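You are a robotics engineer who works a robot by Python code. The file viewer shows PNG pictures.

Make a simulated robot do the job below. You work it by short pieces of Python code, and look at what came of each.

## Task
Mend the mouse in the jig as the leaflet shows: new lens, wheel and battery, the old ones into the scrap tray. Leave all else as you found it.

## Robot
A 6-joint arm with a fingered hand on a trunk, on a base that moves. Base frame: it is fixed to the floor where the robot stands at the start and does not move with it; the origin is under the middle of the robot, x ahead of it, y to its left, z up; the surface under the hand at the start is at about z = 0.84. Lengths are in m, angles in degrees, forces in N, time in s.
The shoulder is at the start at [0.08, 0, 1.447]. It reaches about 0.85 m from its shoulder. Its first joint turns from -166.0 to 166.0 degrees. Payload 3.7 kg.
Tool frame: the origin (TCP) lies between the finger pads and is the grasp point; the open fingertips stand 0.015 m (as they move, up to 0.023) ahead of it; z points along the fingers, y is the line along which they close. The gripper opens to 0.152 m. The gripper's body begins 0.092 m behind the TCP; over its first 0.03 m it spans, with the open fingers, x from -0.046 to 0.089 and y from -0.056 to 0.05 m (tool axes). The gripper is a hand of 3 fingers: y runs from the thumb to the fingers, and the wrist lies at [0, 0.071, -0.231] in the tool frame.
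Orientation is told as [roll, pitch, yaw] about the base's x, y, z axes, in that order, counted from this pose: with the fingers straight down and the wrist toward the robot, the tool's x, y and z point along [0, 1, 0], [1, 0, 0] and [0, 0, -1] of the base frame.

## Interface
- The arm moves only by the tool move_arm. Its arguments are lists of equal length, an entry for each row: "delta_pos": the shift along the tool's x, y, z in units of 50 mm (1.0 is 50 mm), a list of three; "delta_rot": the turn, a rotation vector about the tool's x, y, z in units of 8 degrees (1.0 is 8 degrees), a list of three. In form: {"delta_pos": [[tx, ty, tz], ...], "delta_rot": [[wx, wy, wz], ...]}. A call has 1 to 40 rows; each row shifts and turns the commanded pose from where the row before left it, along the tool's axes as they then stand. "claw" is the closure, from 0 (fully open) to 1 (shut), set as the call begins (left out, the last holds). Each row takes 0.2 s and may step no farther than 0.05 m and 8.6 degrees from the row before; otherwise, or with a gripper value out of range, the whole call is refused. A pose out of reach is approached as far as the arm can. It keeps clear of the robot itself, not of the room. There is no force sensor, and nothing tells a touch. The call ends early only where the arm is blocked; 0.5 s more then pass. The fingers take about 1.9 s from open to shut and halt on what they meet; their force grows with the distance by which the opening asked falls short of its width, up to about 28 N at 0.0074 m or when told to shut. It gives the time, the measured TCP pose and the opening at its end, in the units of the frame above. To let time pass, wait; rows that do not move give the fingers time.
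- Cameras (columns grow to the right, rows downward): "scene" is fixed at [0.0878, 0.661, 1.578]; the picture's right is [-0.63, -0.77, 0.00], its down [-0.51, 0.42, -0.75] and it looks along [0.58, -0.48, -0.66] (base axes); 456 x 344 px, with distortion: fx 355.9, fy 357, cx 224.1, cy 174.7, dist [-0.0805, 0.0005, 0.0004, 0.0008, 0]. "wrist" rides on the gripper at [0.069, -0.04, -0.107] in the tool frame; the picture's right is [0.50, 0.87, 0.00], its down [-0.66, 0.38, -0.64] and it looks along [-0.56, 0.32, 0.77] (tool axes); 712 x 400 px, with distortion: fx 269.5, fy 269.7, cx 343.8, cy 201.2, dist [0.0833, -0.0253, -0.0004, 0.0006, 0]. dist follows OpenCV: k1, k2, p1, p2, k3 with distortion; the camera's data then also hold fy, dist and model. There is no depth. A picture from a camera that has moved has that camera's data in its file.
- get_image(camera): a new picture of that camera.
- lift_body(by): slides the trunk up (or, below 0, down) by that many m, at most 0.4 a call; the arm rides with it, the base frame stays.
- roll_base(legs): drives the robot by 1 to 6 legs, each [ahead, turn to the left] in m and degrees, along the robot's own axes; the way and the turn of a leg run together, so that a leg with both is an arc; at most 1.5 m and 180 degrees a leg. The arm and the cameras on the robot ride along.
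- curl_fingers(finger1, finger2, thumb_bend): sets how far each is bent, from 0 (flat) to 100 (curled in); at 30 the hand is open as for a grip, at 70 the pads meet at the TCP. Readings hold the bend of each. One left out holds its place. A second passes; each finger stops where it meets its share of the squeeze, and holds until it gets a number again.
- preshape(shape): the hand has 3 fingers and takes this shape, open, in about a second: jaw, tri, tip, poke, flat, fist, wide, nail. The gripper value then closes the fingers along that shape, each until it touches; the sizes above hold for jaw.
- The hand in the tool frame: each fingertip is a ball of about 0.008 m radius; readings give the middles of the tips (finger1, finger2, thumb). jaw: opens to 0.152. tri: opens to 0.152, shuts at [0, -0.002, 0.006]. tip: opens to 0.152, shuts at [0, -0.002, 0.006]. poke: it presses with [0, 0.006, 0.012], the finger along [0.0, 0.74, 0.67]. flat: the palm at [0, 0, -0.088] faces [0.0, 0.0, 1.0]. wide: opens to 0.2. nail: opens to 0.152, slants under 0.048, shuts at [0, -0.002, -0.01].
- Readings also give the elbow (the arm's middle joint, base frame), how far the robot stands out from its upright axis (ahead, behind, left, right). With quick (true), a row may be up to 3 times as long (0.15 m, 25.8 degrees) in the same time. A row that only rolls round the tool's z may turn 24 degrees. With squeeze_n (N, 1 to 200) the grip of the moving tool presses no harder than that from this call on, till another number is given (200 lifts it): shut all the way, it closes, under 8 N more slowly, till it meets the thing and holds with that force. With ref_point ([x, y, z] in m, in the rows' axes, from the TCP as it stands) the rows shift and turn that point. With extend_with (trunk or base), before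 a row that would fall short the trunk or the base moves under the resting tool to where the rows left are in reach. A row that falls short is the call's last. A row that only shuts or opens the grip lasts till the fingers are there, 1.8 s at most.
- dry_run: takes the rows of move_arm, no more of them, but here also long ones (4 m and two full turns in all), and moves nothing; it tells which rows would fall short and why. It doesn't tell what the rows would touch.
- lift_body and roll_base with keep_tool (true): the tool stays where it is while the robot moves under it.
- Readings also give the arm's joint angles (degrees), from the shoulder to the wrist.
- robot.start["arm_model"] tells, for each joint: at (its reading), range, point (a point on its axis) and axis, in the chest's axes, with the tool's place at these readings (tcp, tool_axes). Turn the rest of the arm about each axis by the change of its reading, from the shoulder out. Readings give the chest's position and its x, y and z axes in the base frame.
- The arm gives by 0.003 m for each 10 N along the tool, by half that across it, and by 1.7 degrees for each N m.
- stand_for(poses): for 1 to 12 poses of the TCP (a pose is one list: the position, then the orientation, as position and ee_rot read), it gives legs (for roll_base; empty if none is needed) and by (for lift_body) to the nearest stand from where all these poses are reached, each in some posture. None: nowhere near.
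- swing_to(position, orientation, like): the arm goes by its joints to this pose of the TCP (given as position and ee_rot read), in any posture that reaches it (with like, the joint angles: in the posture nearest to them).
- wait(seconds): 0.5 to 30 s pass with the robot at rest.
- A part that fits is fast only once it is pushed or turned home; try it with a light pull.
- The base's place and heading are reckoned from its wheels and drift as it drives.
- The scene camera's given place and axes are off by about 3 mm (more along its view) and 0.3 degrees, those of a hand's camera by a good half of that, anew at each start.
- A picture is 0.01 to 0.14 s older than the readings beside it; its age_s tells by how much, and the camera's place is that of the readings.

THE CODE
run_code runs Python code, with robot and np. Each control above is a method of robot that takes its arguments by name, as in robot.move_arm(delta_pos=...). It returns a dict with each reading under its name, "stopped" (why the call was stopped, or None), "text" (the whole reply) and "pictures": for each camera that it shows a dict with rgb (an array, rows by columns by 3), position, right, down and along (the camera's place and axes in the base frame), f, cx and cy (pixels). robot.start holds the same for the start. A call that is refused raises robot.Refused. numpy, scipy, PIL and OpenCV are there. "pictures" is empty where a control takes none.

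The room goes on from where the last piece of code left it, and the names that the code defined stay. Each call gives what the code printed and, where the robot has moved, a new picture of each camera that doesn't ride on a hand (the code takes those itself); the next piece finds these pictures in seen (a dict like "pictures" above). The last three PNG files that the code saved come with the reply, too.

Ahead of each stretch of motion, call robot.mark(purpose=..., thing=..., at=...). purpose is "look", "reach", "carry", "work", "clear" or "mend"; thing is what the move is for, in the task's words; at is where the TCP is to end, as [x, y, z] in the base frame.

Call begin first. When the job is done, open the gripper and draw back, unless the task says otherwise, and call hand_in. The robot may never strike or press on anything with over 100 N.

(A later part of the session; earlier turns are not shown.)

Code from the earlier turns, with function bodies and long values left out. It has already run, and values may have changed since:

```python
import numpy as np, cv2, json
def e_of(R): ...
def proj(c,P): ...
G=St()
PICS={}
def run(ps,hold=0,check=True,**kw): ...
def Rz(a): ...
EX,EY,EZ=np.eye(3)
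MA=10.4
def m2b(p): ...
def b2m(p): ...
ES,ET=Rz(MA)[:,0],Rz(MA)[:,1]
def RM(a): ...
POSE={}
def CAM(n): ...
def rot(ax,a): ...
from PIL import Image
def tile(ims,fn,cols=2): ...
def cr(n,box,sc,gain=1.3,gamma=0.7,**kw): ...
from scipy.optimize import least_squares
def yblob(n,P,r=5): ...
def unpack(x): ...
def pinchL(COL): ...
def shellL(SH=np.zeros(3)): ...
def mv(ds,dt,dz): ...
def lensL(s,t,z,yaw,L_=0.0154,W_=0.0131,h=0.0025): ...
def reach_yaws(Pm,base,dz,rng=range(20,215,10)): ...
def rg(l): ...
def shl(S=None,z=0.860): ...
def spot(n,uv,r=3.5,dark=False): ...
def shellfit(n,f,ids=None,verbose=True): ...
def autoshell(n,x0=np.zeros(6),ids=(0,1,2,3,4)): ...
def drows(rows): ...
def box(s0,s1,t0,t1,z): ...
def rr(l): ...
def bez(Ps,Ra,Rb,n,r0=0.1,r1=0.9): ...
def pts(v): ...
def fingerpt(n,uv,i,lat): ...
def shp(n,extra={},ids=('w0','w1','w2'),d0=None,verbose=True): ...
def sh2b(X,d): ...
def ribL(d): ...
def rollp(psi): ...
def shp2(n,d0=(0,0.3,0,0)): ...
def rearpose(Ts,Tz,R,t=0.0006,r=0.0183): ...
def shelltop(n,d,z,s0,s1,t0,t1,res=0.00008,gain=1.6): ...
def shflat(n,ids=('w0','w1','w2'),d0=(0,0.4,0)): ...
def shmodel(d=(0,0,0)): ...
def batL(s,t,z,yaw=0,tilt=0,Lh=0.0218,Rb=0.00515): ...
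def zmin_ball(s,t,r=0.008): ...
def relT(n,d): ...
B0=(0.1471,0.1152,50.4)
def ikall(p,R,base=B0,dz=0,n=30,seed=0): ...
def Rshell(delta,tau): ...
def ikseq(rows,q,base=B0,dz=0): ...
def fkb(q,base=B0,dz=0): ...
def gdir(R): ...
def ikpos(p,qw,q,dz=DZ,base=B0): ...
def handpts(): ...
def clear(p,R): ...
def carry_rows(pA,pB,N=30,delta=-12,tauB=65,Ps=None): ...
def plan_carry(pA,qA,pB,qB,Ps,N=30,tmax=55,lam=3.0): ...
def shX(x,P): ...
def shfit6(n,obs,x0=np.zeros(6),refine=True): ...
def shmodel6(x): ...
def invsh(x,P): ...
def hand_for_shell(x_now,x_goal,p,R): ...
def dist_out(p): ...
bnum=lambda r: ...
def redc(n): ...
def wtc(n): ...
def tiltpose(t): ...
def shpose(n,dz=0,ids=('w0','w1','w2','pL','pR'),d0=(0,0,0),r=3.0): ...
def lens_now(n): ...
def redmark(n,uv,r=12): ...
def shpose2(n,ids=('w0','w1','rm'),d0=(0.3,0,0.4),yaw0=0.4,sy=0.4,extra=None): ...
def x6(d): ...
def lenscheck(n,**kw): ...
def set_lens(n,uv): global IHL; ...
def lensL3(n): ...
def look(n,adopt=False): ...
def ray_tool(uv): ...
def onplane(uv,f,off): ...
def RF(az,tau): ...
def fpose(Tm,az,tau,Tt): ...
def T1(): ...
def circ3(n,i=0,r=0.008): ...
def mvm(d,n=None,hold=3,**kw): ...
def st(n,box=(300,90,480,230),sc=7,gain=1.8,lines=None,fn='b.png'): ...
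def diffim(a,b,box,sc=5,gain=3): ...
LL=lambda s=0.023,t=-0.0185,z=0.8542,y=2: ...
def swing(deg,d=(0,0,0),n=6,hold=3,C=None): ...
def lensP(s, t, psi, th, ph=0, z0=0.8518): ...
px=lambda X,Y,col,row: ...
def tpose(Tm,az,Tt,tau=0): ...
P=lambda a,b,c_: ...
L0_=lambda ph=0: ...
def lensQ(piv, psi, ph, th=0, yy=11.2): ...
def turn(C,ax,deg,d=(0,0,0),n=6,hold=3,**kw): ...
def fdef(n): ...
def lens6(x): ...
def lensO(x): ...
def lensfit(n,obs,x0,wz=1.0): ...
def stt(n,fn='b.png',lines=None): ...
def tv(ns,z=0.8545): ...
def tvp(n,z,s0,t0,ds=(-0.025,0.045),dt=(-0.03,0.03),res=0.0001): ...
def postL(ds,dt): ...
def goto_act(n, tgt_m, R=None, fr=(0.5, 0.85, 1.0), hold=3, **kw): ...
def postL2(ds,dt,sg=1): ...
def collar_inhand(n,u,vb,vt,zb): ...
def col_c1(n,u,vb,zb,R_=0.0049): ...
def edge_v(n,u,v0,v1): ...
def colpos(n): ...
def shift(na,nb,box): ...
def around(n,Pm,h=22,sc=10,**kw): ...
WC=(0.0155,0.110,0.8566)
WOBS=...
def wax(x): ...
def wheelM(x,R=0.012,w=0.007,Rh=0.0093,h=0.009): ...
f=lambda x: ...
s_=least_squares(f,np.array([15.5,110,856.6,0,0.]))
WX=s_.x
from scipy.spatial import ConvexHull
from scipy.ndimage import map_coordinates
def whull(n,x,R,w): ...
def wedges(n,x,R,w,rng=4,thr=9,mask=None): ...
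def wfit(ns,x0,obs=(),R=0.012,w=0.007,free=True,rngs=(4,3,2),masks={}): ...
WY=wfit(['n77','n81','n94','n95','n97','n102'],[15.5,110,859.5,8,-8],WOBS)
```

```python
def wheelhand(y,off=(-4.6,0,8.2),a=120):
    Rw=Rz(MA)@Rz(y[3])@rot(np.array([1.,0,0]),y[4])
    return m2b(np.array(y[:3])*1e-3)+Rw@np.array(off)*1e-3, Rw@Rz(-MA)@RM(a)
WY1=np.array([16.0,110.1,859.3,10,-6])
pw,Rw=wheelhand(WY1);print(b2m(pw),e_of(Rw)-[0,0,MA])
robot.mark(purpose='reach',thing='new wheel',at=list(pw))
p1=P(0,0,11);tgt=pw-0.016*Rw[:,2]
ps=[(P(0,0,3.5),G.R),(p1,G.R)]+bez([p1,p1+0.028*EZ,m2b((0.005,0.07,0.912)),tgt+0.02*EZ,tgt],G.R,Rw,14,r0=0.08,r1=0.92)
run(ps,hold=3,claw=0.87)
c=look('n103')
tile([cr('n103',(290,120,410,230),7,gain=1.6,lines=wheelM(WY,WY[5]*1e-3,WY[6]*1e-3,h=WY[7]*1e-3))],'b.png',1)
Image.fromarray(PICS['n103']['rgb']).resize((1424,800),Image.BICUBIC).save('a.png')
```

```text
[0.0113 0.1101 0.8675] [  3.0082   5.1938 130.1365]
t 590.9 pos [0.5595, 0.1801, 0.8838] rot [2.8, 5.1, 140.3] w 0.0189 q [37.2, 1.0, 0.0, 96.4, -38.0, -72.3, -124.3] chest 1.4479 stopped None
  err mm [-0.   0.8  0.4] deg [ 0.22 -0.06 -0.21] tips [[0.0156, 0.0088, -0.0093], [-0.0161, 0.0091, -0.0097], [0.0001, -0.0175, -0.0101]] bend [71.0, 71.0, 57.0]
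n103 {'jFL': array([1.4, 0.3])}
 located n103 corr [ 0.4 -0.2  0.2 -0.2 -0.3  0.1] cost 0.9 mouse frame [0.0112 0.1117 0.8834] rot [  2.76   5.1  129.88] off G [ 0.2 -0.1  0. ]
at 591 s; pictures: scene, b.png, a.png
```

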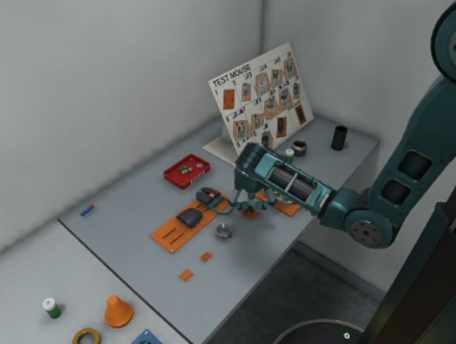

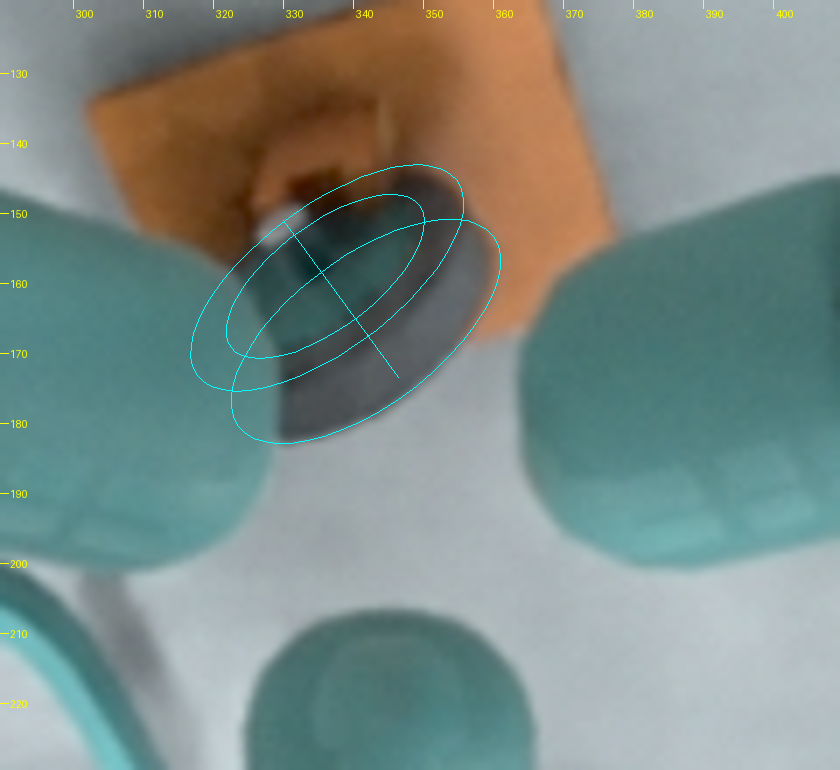

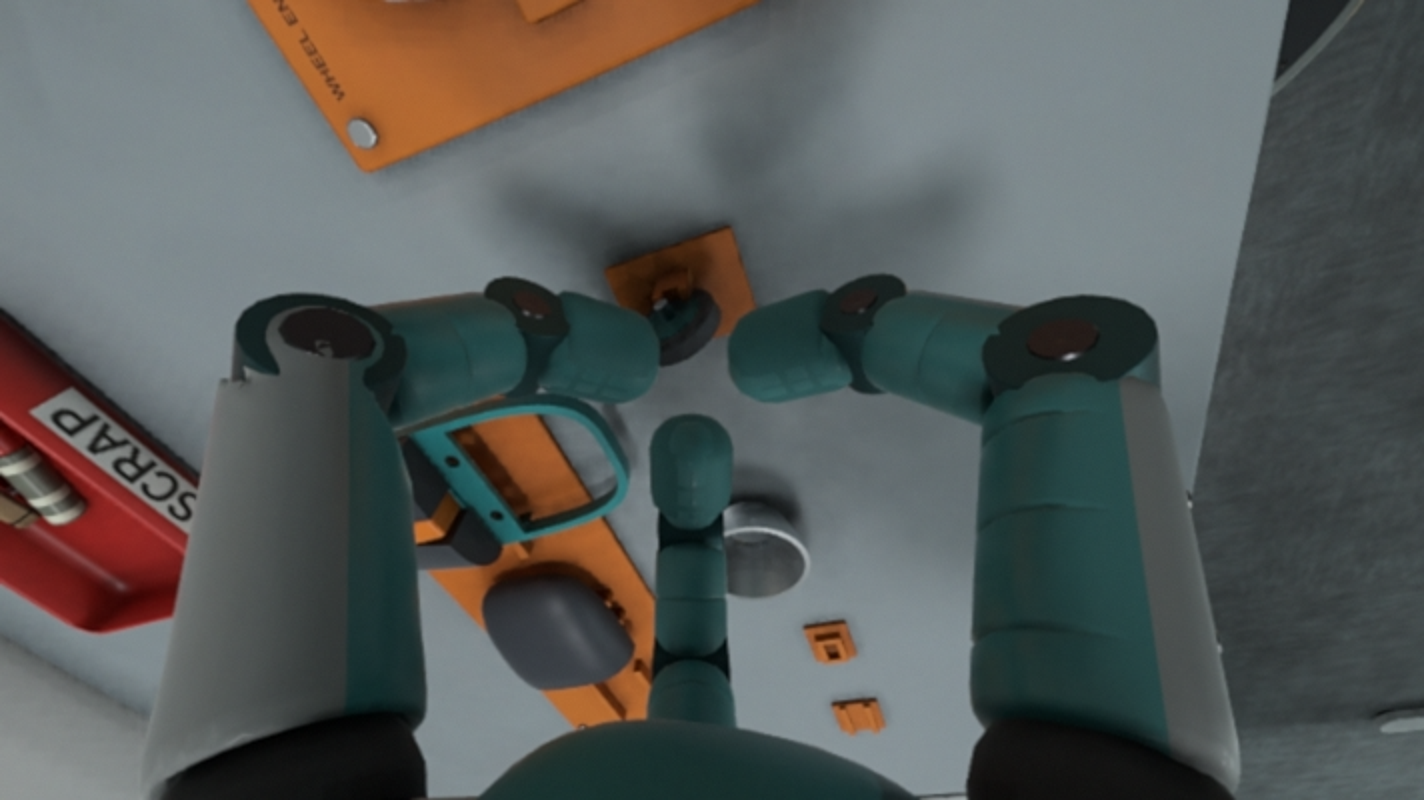

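```python
goto_act('n103',b2m(pw)+np.array([0.0002,0,0]))
c=look('n104')
tile([cr(n,(305,145,385,215),9,gain=1.8) for n in ['n104','W1']],'b.png',2)
```

```text
t 592.2 pos [0.5619, 0.1791, 0.8666] rot [2.7, 5.1, 140.2] w 0.0189 q [37.5, 1.3, 0.0, 92.4, -38.7, -69.2, -122.1] chest 1.4479 stopped None
  err mm [ 1.8  1.2 -0.8] deg [ 0.3  -0.12 -0.3 ] tips [[0.0156, 0.0088, -0.0093], [-0.0161, 0.0091, -0.0097], [0.0001, -0.0175, -0.0101]] bend [71.0, 71.0, 57.0]
n104 {'jFL': array([-0.2,  0.3])}
 located n104 corr [-0.1 -0.1 -0.1  0.   0.1 -0.1] cost 0.1 mouse frame [0.0127 0.1106 0.8665] rot [  2.66   5.1  129.79] off G [ 1.3  0.6 -0.9]
at 592 s; pictures: scene, b.png
```

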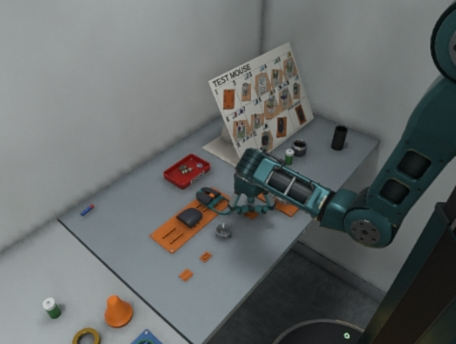

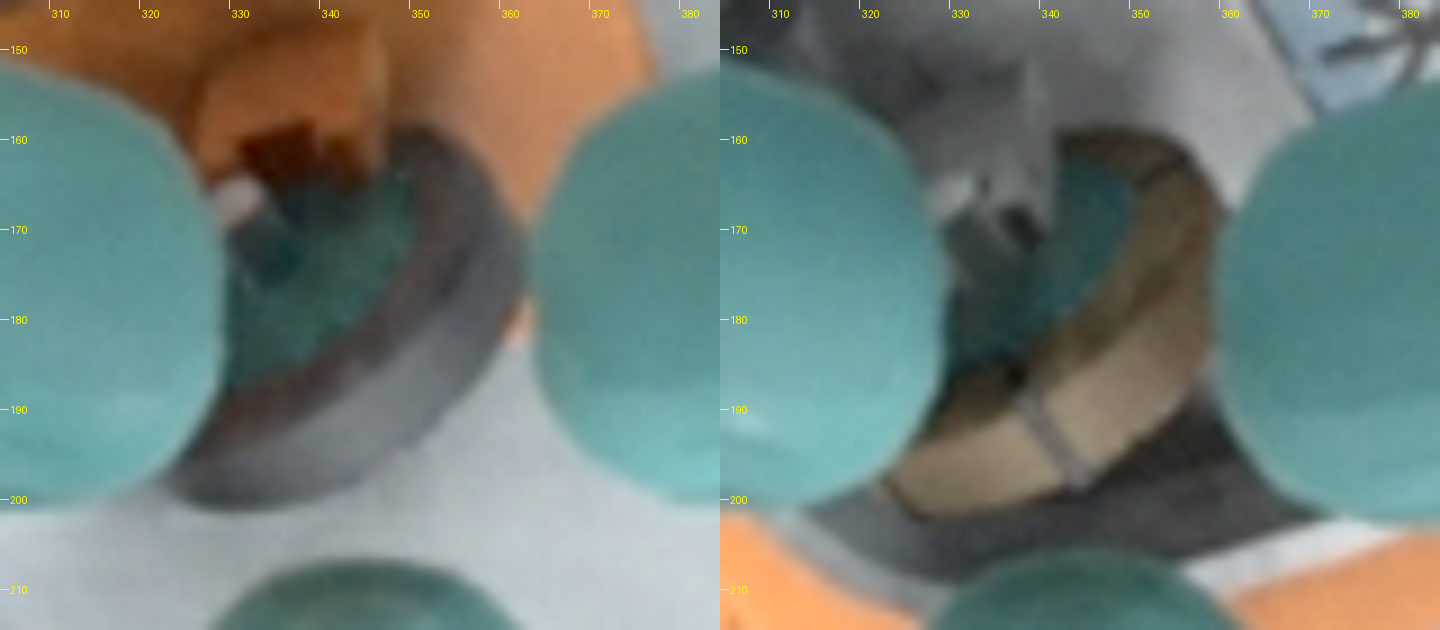

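```python
run([],hold=5,claw=1.0,squeeze_n=5)
c=look('n105')
tile([cr(n,(305,145,385,215),9,gain=2.0) for n in ['n105','W2']],'b.png',2)
```

```text
t 593.9 pos [0.562, 0.178, 0.8666] rot [2.7, 5.1, 140.2] w 0.0046 q [37.5, 1.4, 0.0, 92.5, -38.7, -69.3, -122.2] chest 1.4479 stopped None
  err mm [ 1.9  0.1 -0.8] deg [ 0.3  -0.12 -0.3 ] tips [[0.0055, 0.0032, -0.0117], [-0.011, 0.0061, -0.0081], [-0.0001, -0.0115, -0.0086]] bend [76.0, 73.0, 61.0]
n105 {'jFL': array([0.3, 1.2])}
 located n105 corr [-0.1 -0.4 -0.1 -0.   0.1 -0.3] cost 0.5 mouse frame [0.0133 0.1104 0.8667] rot [  2.64   5.14 129.77] off G [ 1.9  0.4 -0.7]
at 594 s; pictures: scene, b.png
```

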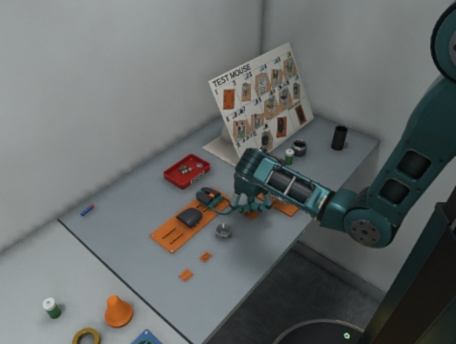

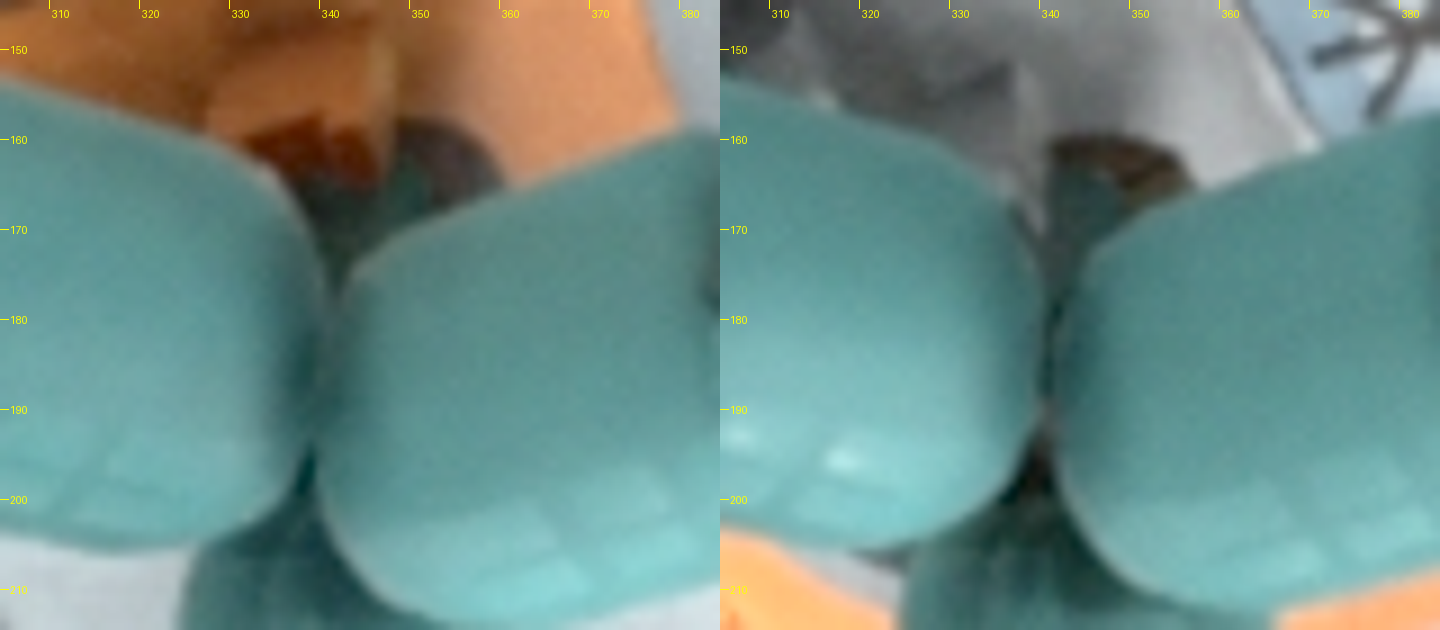

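```python
robot.mark(purpose='carry',thing='new wheel',at=list(m2b((0.0317,0,0.871))))
run([(P(0,0,1.5),G.R),(P(0,0,4),G.R),(P(0,0,8),G.R)],hold=2)
c=look('n106')
tile([cr(n,(305,135,385,205),9,gain=2.0) for n in ['n106','W4']],'b.png',2)
```

```text
t 595.0 pos [0.5619, 0.1795, 0.8765] rot [2.7, 5.1, 140.2] w 0.0042 q [37.5, 1.2, 0.0, 94.4, -38.3, -70.7, -123.3] chest 1.4479 stopped None
  err mm [1.8 1.6 1.1] deg [ 0.3  -0.12 -0.3 ] tips [[0.0043, 0.0034, -0.0123], [-0.011, 0.0061, -0.0081], [-0.0001, -0.0115, -0.0086]] bend [76.0, 73.0, 61.0]
n106 {'jFL': array([0.9, 2.7])}
 located n106 corr [-0.1 -1.  -0.1 -0.1  0.1 -0.5] cost 2.6 mouse frame [0.0122 0.1105 0.8754] rot [  2.71   5.09 129.79] off G [ 0.8  0.4 -0. ]
at 595 s; pictures: scene, b.png
```

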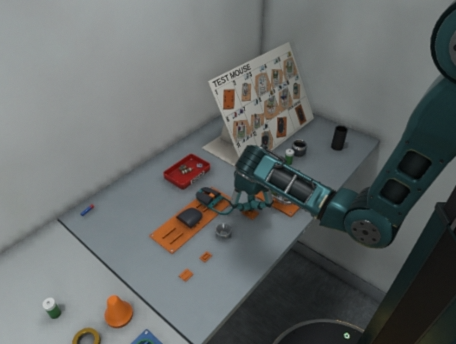

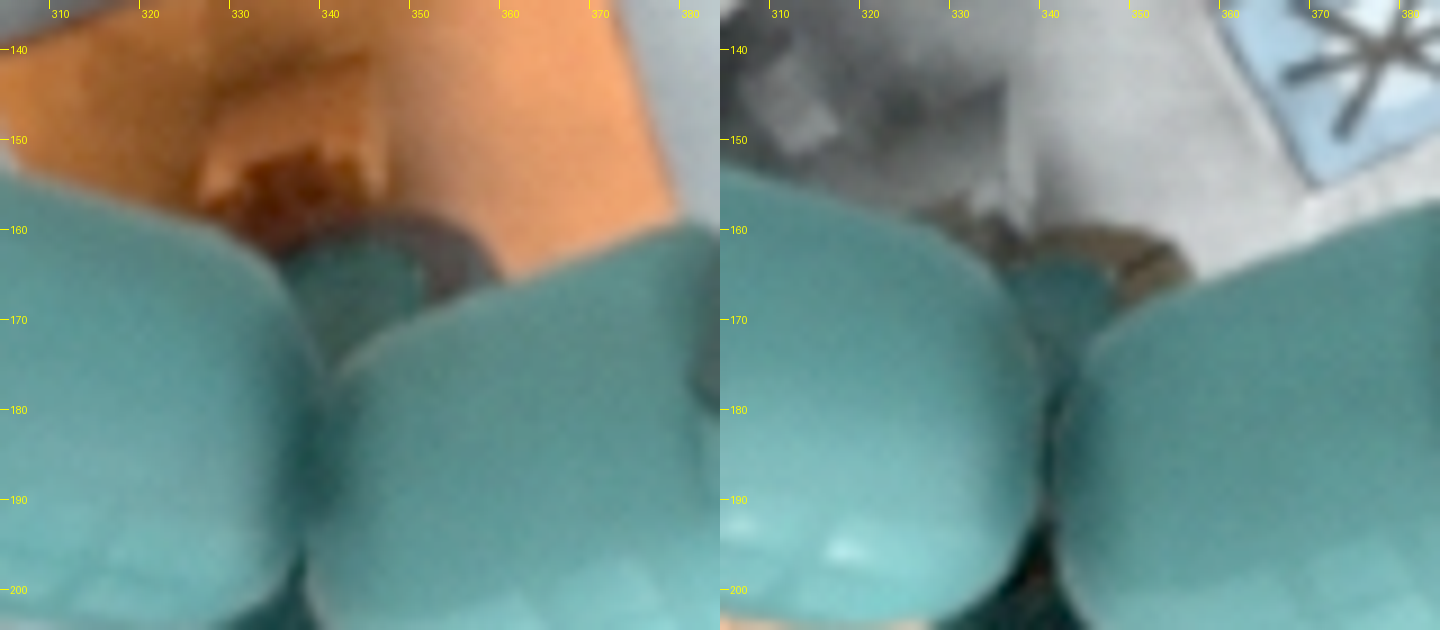

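```python
tgt=m2b((0.0318,-0.0005,0.8885))
ps=bez([G.p,G.p+0.026*EZ,tgt+0.022*EZ+0.035*ET-0.006*ES,tgt+0.012*EZ,tgt],G.R,RM(120),11)
run(ps,hold=3)
c=look('n107')
tile([cr(n,(295,115,395,205),7,gain=2.0) for n in ['n107','W4']],'b.png',2)
Image.fromarray(PICS['n107']['rgb']).resize((1424,800),Image.BICUBIC).save('a.png')
x=shpose2('n107',ids=('w0','w1','w2','rm'))
```

```text
t 597.9 pos [0.6017, 0.0735, 0.8885] rot [-0.4, -0.1, 130.3] w 0.0042 q [58.6, 10.1, 0.0, 87.6, -27.1, -67.9, -134.8] chest 1.4479 stopped None
  err mm [1.5 0.9 0. ] deg [ 0.34 -0.24 -0.09] tips [[0.0043, 0.0034, -0.0123], [-0.011, 0.0061, -0.0081], [-0.0001, -0.0115, -0.0086]] bend [76.0, 73.0, 61.0]
n107 {'jFR': array([1.3, 0.2]), 'jRL': array([0.6, 0.7])}
 located n107 corr [ 0.4 -0.4  0.1 -0.3 -0.5  0.8] cost 1.5 mouse frame [ 0.0324 -0.0002  0.888 ] rot [ -0.42  -0.06 119.97] off G [ 0.6  0.4 -0.5]
n107 shell [-0.39 -0.03  0.21] res [[-0.2, 0.4], [0.1, 0.1], [0.3, -0.1], [-0.1, -0.4]]
at 598 s; pictures: scene, b.png, a.png
```

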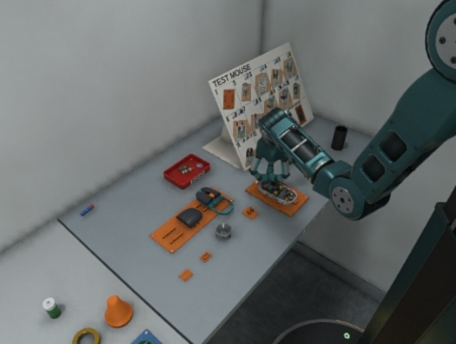

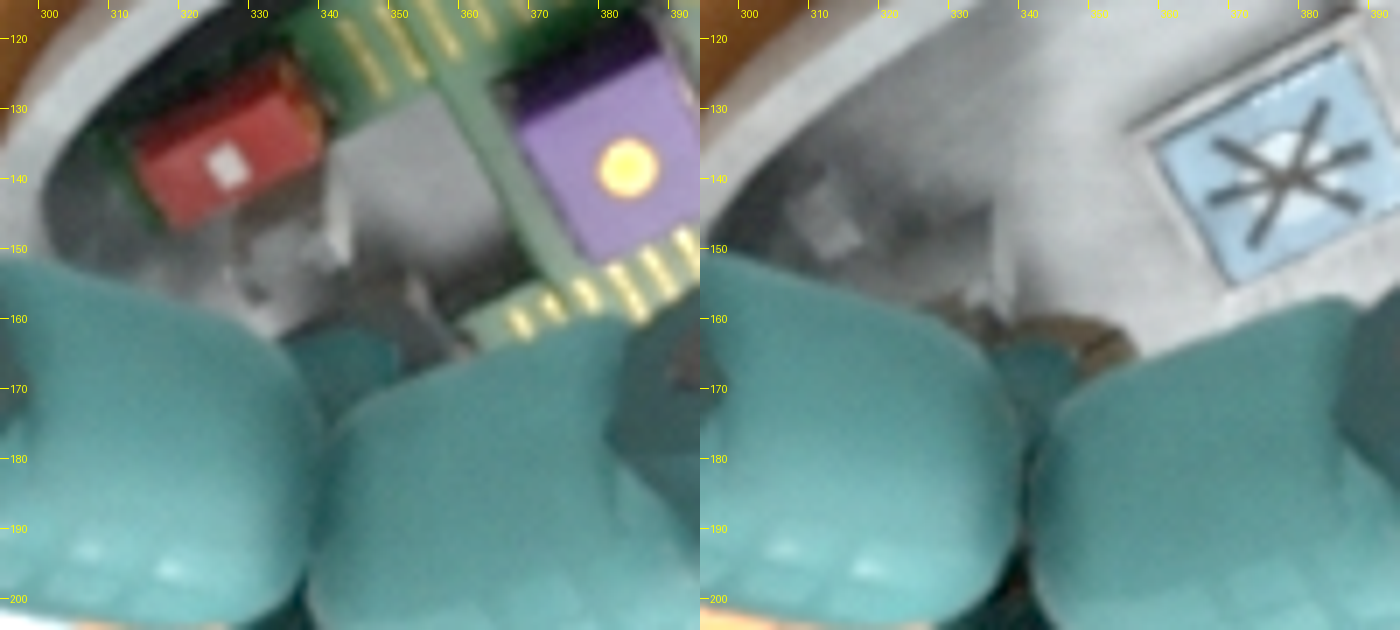

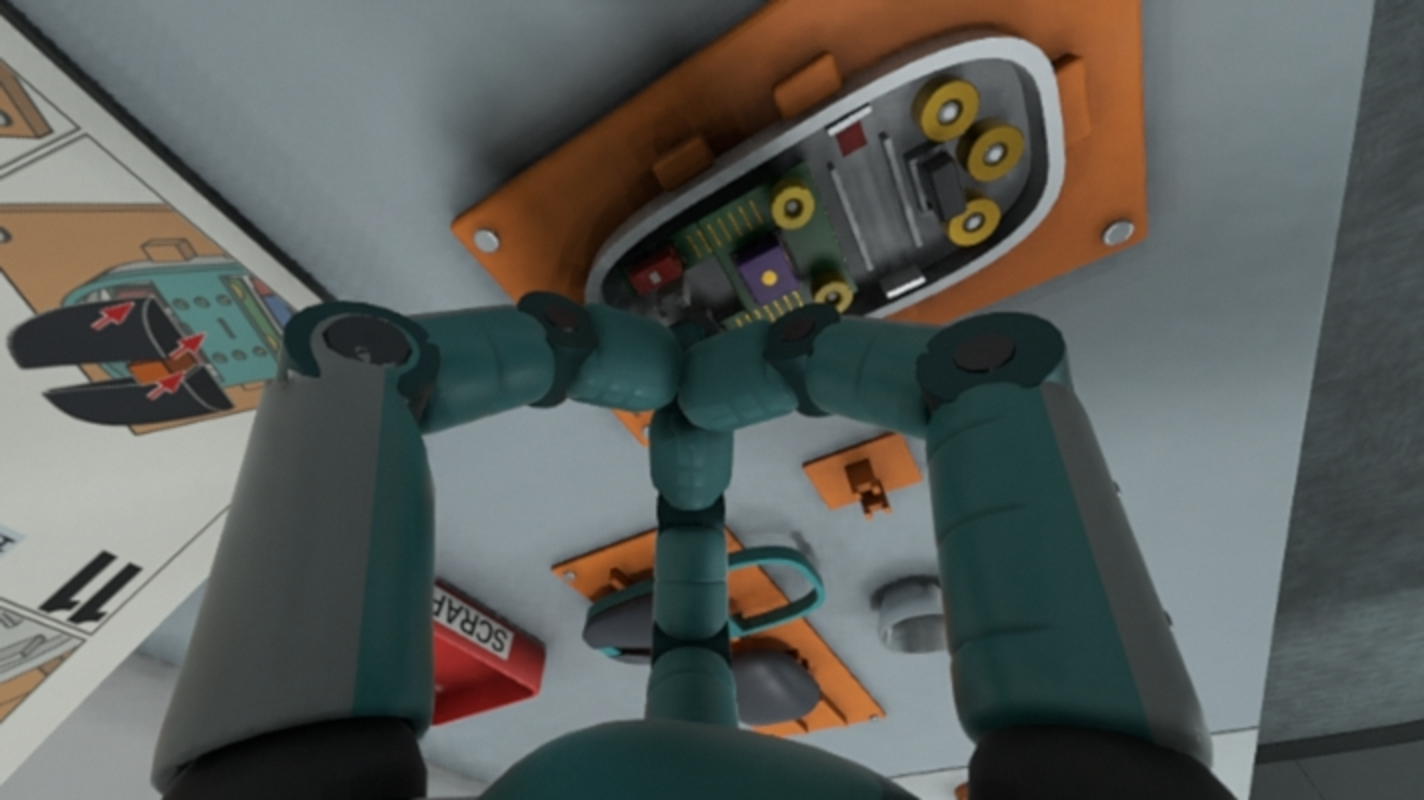

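```python
for n in ['W0','W1','W2','W3','W4','n107']:
    x=shpose2(n,ids=('w0','w1','w2'));print('   TCP rel',(b2m(POSE[n][0])*1e3-[x[0],x[1],0]).round(2))
cW=CAM('W2');u0=proj(cW,[m2b((0.028,-0.003,0.858))])[0]
for nm,d in (('s',ES),('t',ET),('z',EZ)): print(nm,(proj(cW,[m2b((0.028,-0.003,0.858))+d*1e-3])[0]-u0).round(2))
def forkL(ds,dt,s0=0.0357):
    L_=[]
    for sg in(-1,1):
        for t in (0.005,0.0087):
            L_.append(m2b(np.array([[0.030+ds,sg*t+dt,0.857],[0.030+ds,sg*t+dt,0.8657],[0.042+ds,sg*t+dt,0.8657],[0.042+ds,sg*t+dt,0.857]])))
    L_.append((m2b(np.array([[s0+ds,-0.009+dt,0.863],[s0+ds,0.009+dt,0.863]])),'red'))
    return L_
tile([cr('n107',(318,135,368,180),14,gain=2.0,lines=forkL(-0.0004,0)),cr('n107',(318,135,368,180),14,gain=2.0),cr('W0',(312,135,362,180),14,gain=2.0),cr('n106',(318,135,368,180),14,gain=2.0)],'b.png',2)
```

```text
W0 shell [-0.05 -0.05  0.14] res [[-0.2, 0.0], [0.1, 0.0], [0.1, -0.0]]
   TCP rel [ 30.34  -0.38 886.04]
W1 shell [-0.05  0.07  0.16] res [[-0.2, -0.0], [0.1, -0.0], [0.1, 0.1]]
   TCP rel [ 31.24   0.11 871.05]
W2 shell [0.47 0.28 0.26] res [[-0.2, -0.1], [0.1, 0.1], [0.1, 0.0]]
   TCP rel [ 30.57   0.03 871.43]
W3 shell [0.51 0.07 0.08] res [[-0.2, -0.0], [0.1, -0.1], [0.1, 0.1]]
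   TCP rel [ 30.5    0.13 873.21]
W4 shell [0.54 0.01 0.  ] res [[-0.2, 0.1], [0.1, 0.0], [0.1, -0.1]]
   TCP rel [ 29.37  -0.31 881.86]
n107 shell [-0.37 -0.32 -0.08] res [[-0.1, 0.1], [0.0, -0.0], [0.1, -0.1]]
   TCP rel [ 32.8    0.08 888.04]
s [-1.69  0.83]
t [0.95 1.44]
z [0.01 1.05]
at 598 s; pictures: b.png
```

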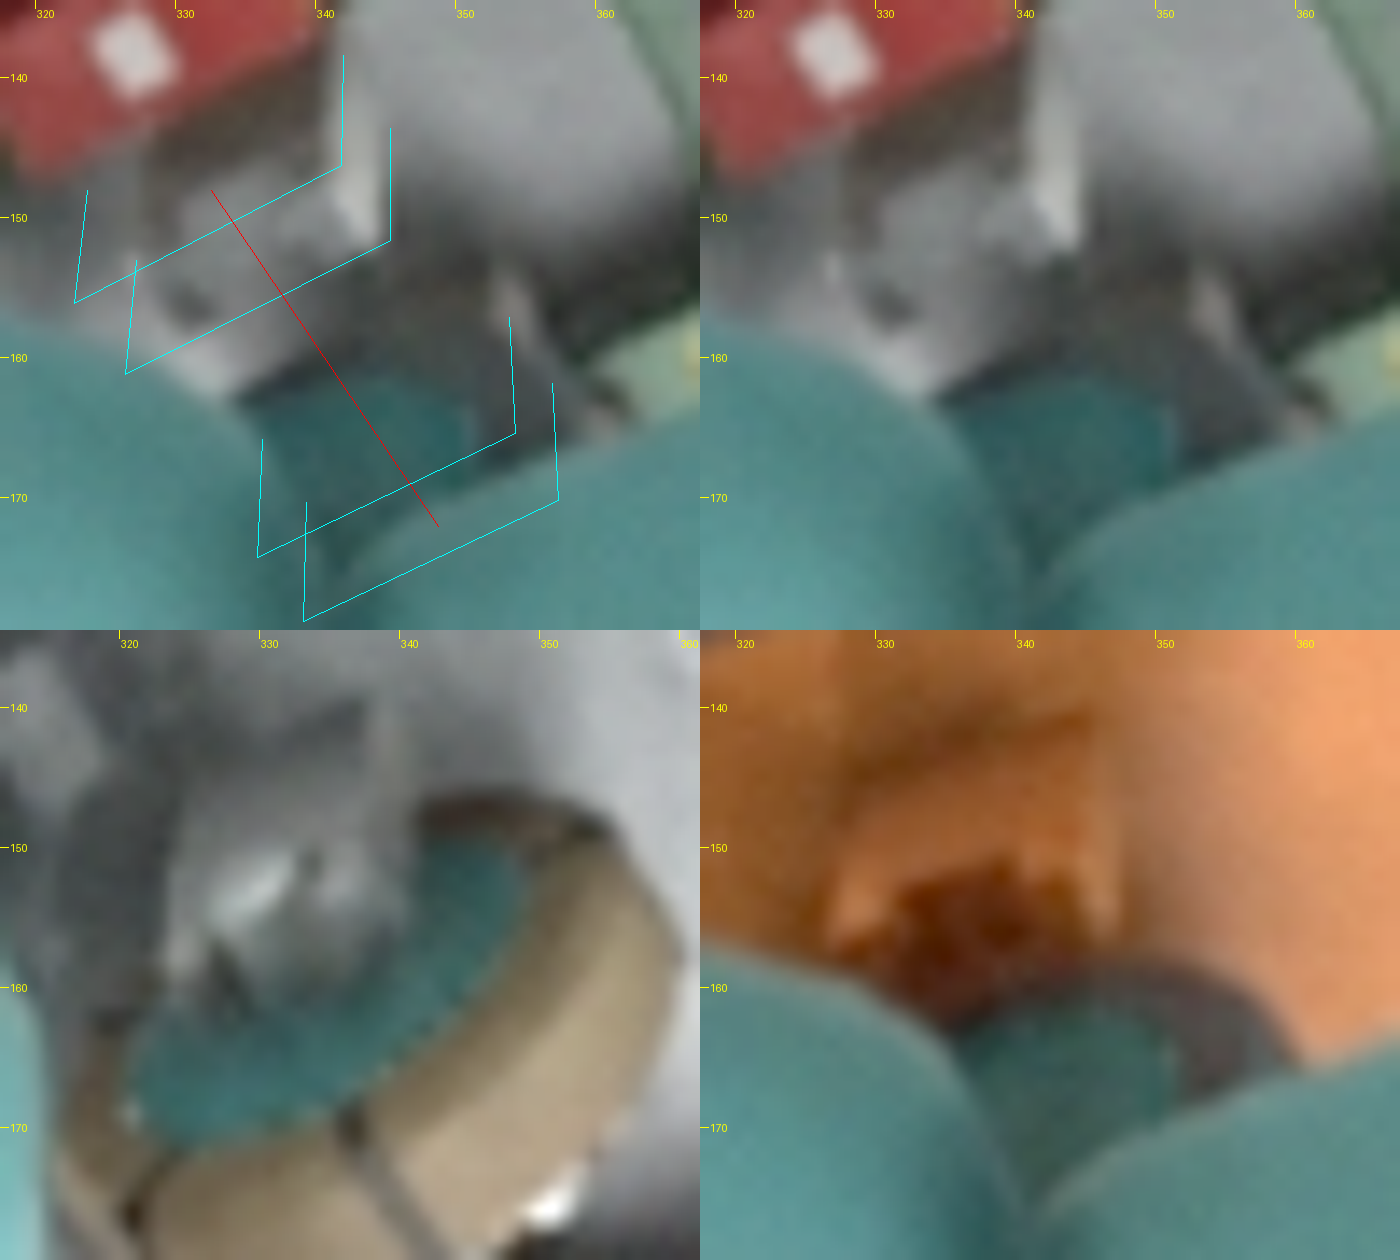

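```python
run([(P(-1.15,0,-3),G.R),(P(-1.15,0,-7),G.R),(P(-1.15,0,-10),G.R)],hold=3)
c=look('n108');x=shpose2('n108',ids=('w0','w1','w2'));print('   TCP rel',(b2m(POSE['n108'][0])*1e3-[x[0],x[1],0]).round(2))
tile([cr(n,(318,135,368,180),14,gain=2.2) for n in ['n108','W3']],'b.png',2)
```

```text
t 599.2 pos [0.6005, 0.0737, 0.8776] rot [-0.4, -0.1, 130.3] w 0.0046 q [58.5, 9.9, 0.0, 85.7, -27.5, -66.0, -133.7] chest 1.4479 stopped None
  err mm [ 1.4  1.3 -0.9] deg [ 0.34 -0.24 -0.09] tips [[0.0043, 0.0034, -0.0123], [-0.011, 0.0061, -0.0081], [-0.0003, -0.0123, -0.0101]] bend [76.0, 73.0, 61.0]
n108 {'jFR': array([-0.7, -0.6]), 'jRL': array([-2. , -0.4])}
 located n108 corr [-0.5  0.2  0.6  0.   0.4  0.5] cost 2.0 mouse frame [0.0315 0.0004 0.8777] rot [ -0.37  -0.14 120.01] off G [ 0.6  1.1 -0.8]
n108 shell [-0.26 -0.42 -0.03] res [[-0.2, 0.1], [0.2, -0.2], [0.0, 0.1]]
   TCP rel [ 31.73   0.85 877.7 ]
at 599 s; pictures: scene, b.png
```

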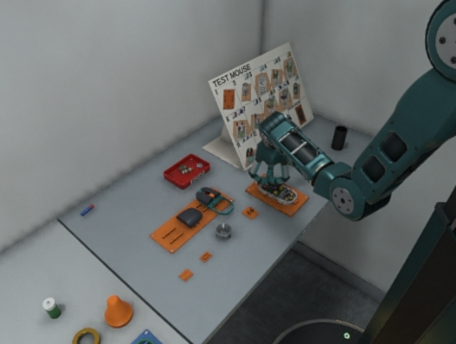

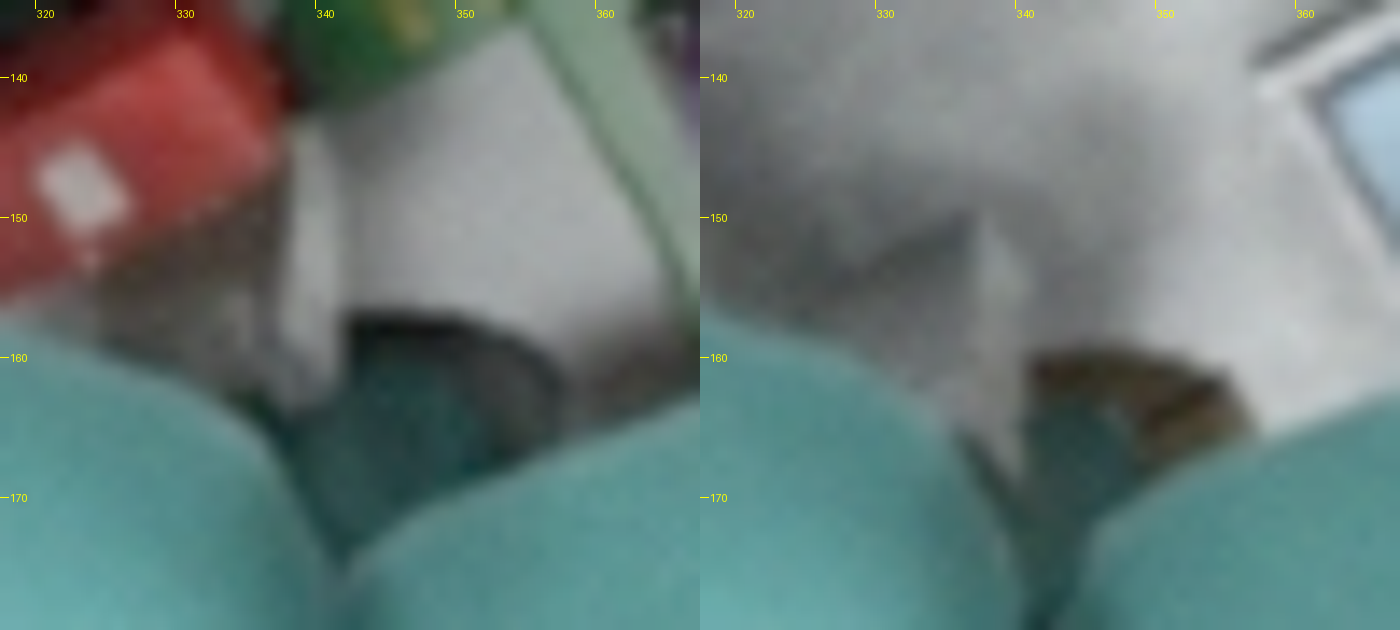

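```python
run([(P(0,-0.5,-0.7),G.R),(P(0,-0.5,-2),G.R),(P(0,-0.5,-3.5),G.R),(P(0,-0.5,-5),G.R)],hold=3)
c=look('n109');x=shpose2('n109',ids=('w0','w1','w2'));print('   TCP rel',(b2m(POSE['n109'][0])*1e3-[x[0],x[1],0]).round(2))
tile([cr(n,(318,135,368,180),14,gain=2.2) for n in ['n109','W2']],'b.png',2)
```

```text
t 600.7 pos [0.5996, 0.0723, 0.8733] rot [-0.4, -0.1, 130.3] w 0.0042 q [58.7, 10.0, 0.0, 84.6, -27.6, -65.0, -133.4] chest 1.4479 stopped None
  err mm [ 0.5  0.4 -0.2] deg [ 0.34 -0.24 -0.09] tips [[0.0043, 0.0034, -0.0123], [-0.011, 0.0061, -0.0081], [-0.0003, -0.0123, -0.0101]] bend [76.0, 73.0, 61.0]
n109 {'jFR': array([ 0.3, -1.4]), 'jRL': array([-1.5, -0.3])}
 located n109 corr [-0.1  0.1  0.8 -0.2 -0.4  1.9] cost 3.5 mouse frame [ 0.031  -0.0005  0.8733] rot [ -0.41  -0.09 120.  ] off G [ 0.3  0.5 -0.2]
n109 shell [-0.35 -0.39 -0.39] res [[-0.3, -0.0], [0.0, -0.1], [0.2, 0.2]]
   TCP rel [ 31.38  -0.15 873.3 ]
at 601 s; pictures: scene, b.png
```

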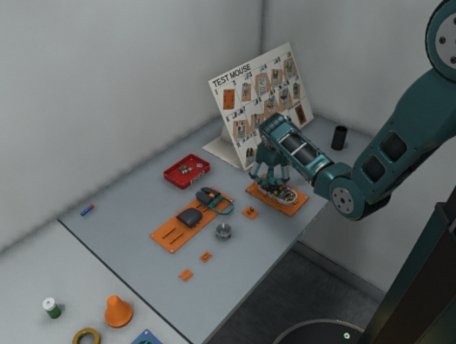

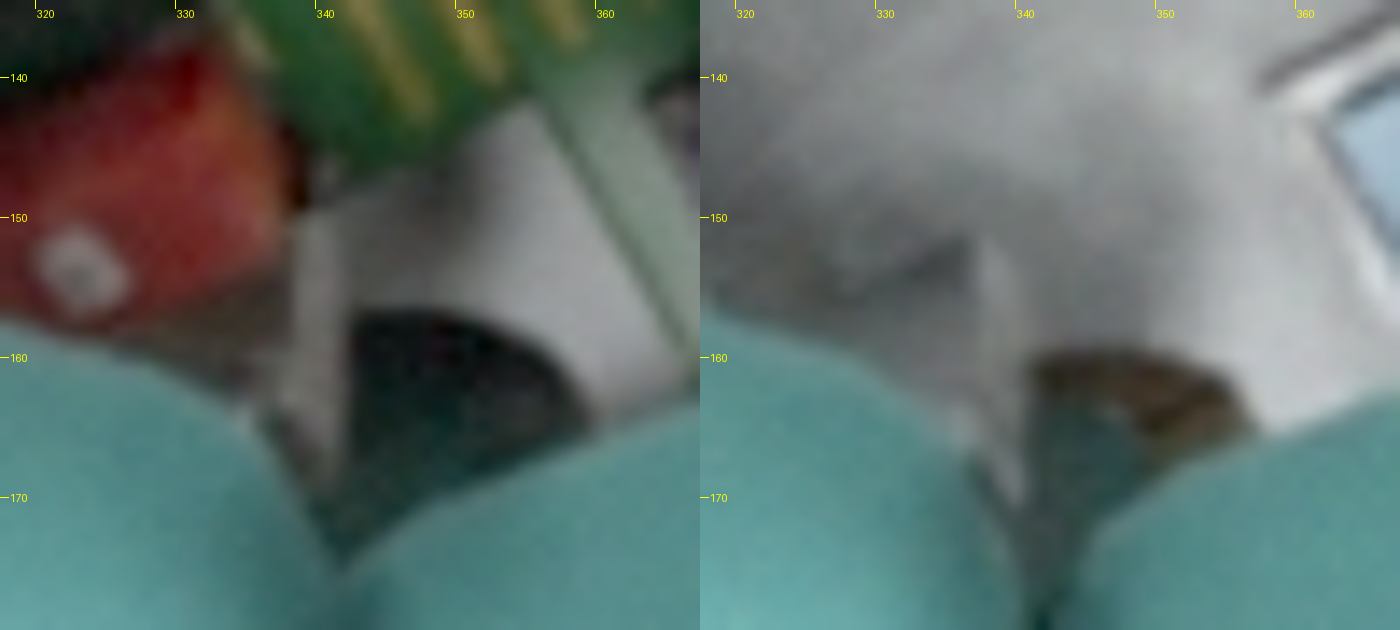

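```python
robot.mark(purpose='work',thing='new wheel',at=list(P(0,0,-1.5)))
mvm([0,0,-3.5],n=3)
c=look('n110');x=shpose2('n110',ids=('w0','w1','w2'));print('   TCP rel',(b2m(POSE['n110'][0])*1e3-[x[0],x[1],0]).round(2))
tile([cr(n,(318,135,368,180),14,gain=2.2) for n in ['n110','W2']],'b.png',2)
```

```text
t 602.0 pos [0.5993, 0.0731, 0.8711] rot [-0.5, 0.0, 130.3] w 0.0042 q [58.6, 10.0, 0.0, 84.0, -27.8, -64.5, -133.0] chest 1.449 stopped None
  err mm [0.2 1.2 1.1] deg [ 0.32 -0.38 -0.09] tips [[0.0053, 0.0025, -0.0122], [-0.01, 0.0062, -0.0081], [-0.0005, -0.0113, -0.0105]] bend [77.0, 73.0, 61.0]
n110 {'jFR': array([1. , 1.2]), 'jRL': array([-0.4,  1.6])}
 located n110 corr [-0.  -0.7  0.  -0.2 -0.2  0.6] cost 1.6 mouse frame [ 0.0314 -0.0004  0.8709] rot [ -0.48  -0.   120.  ] off G [0.6 0.7 0.9]
n110 shell [-0.28 -0.23 -0.29] res [[-0.2, -0.0], [0.1, 0.0], [0.1, 0.0]]
   TCP rel [ 31.67  -0.18 870.95]
at 602 s; pictures: scene, b.png
```

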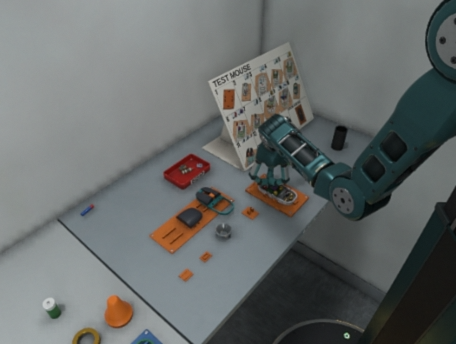

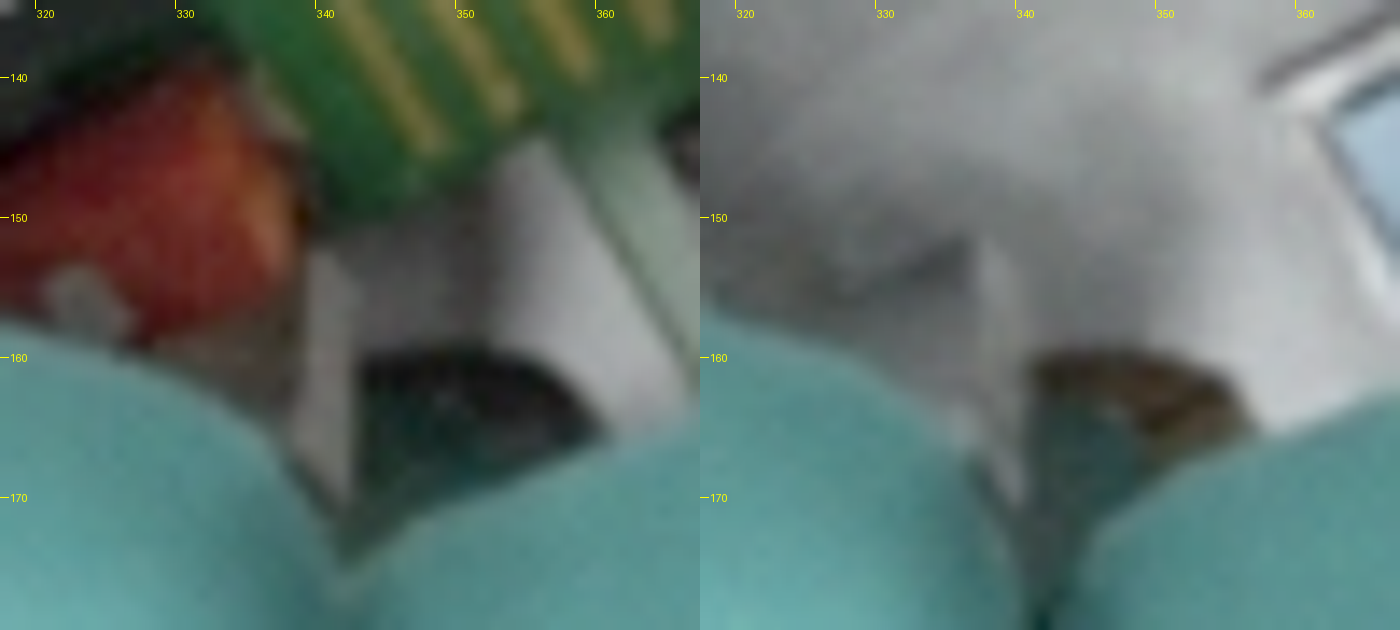

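```python
run([(P(0,0,-1),G.R),(P(0,0,-2),G.R)],hold=1)
run([(P(0,0,3),G.R)],hold=1)
robot.mark(purpose='clear',thing='new wheel',at=list(P(0,0,15)))
run([],hold=3,claw=0.86)
c=look('n111')
tile([cr(n,(305,145,385,215),9,gain=2.0) for n in ['n111','W1']],'b.png',2)
```

```text
t 603.1 pos [0.6011, 0.0722, 0.8709] rot [-0.6, 0.2, 130.3] w 0.0045 q [58.7, 10.0, 0.0, 83.8, -27.8, -64.1, -132.8] chest 1.449 stopped None
  err mm [2.  0.3 2.9] deg [ 0.24 -0.59 -0.09] tips [[0.0053, 0.0025, -0.0122], [-0.0097, 0.0057, -0.0095], [-0.0005, -0.0113, -0.0105]] bend [77.0, 74.0, 91.0]
t 603.9 pos [0.5997, 0.0721, 0.8714] rot [-0.4, -0.1, 130.4] w 0.003 q [58.7, 9.9, 0.0, 84.1, -27.7, -64.5, -133.1] chest 1.449 stopped None
  err mm [0.6 0.2 0.4] deg [ 0.34 -0.24  0.01] tips [[0.005, 0.0028, -0.0129], [-0.0085, 0.0054, -0.0094], [0.0008, -0.01, -0.0097]] bend [76.0, 74.0, 91.0]
t 605.7 pos [0.5998, 0.0721, 0.871] rot [-0.4, -0.1, 130.4] w 0.0212 q [58.7, 10.0, 0.0, 84.0, -27.8, -64.5, -133.0] chest 1.449 stopped None
  err mm [0.7 0.2 0. ] deg [ 0.34 -0.24  0.01] tips [[0.0162, 0.0089, -0.0097], [-0.016, 0.0088, -0.0098], [0.0002, -0.0189, -0.0103]] bend [71.0, 71.0, 56.0]
n111 {'jRL': array([-0.5,  0.9])}
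 located n111 corr [-0.2 -0.3 -0.1 -0.1 -0.1  0.4] cost 0.5 mouse frame [ 0.0308 -0.001   0.8706] rot [ -0.42  -0.07 119.96] off G [ 0.2  0.  -0.4]
at 606 s; pictures: scene, b.png
```

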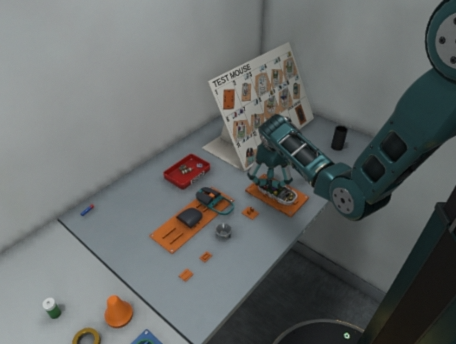

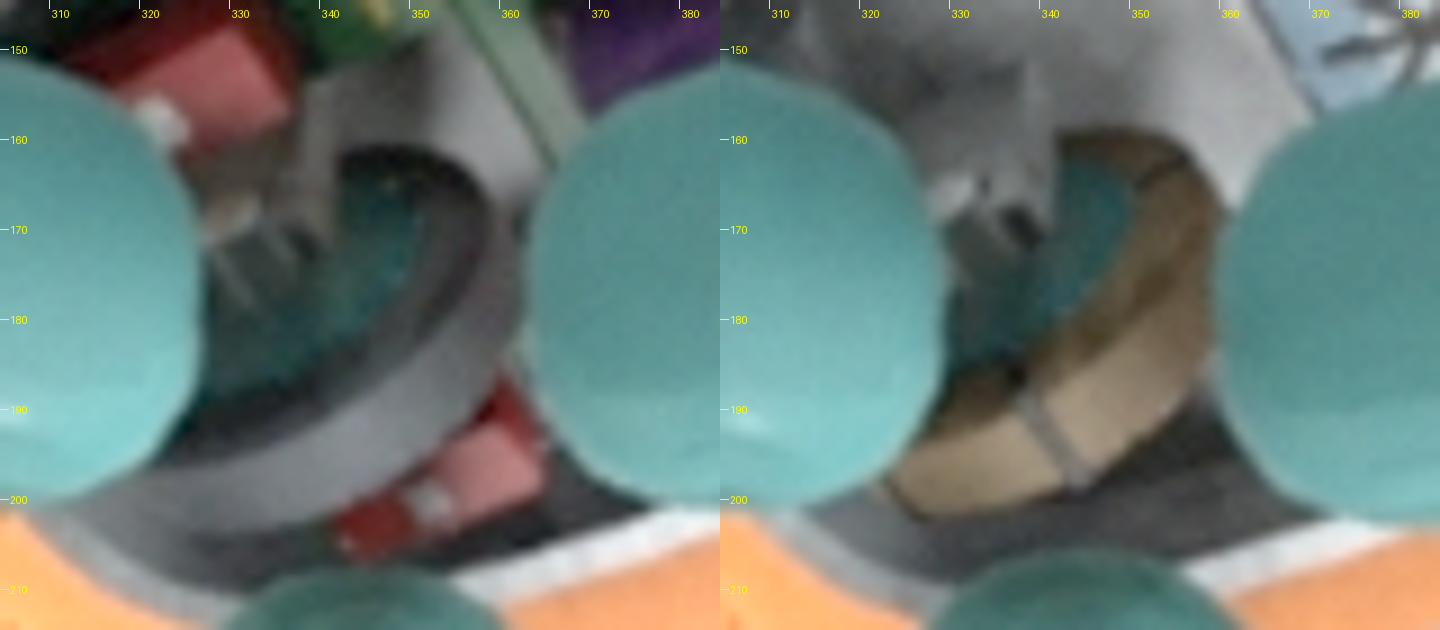

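```python
sc=robot.get_image(camera='scene')['pictures']['scene']
Image.fromarray(sc['rgb']).resize((1368,1032),Image.BICUBIC).save('a.png')
BATm=np.array([0.378,0.401,0.846])
good=[]
for n in POSE:
    try:
        c=CAM(n);d=m2b(BATm)-c['position']
        if d@c['along']/np.linalg.norm(d)<0.55: continue
        uv=proj(c,[m2b(BATm)])[0]
        if 15<uv[0]<697 and 15<uv[1]<385:
            im=PICS[n]['rgb'][int(uv[1])-12:int(uv[1])+12,int(uv[0])-12:int(uv[0])+12].astype(float)
            b=((im[...,2]-im[...,0])>25)&(im[...,2]>im[...,1]*1.25)
            if b.sum()>5: good.append((n,uv.round(0),round(float(np.linalg.norm(d)),2),int(b.sum())))
    except Exception as e: pass
print(len(good));print(sorted(good,key=lambda g:g[2])[:25])
print(B0)
```

```text
16
[('E0', array([ 83., 228.]), 0.37, 109), ('N0', array([ 32., 354.]), 0.52, 150), ('B22', array([621., 378.]), 0.63, 89), ('B29', array([626., 384.]), 0.63, 6), ('B30', array([626., 384.]), 0.63, 6), ('B31', array([629., 384.]), 0.63, 21), ('B41', array([627., 384.]), 0.63, 68), ('B42', array([627., 384.]), 0.63, 69), ('n45', array([198., 361.]), 0.63, 29), ('n46', array([197., 362.]), 0.63, 12), ('n47', array([198., 361.]), 0.63, 24), ('n49', array([197., 362.]), 0.63, 13), ('n50', array([198., 361.]), 0.63, 32), ('n51', array([199., 359.]), 0.63, 68), ('n54', array([257., 371.]), 0.63, 53), ('M3', array([273., 262.]), 0.72, 33)]
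(0.1471, 0.1152, 50.4)
at 607 s; pictures: a.png
```

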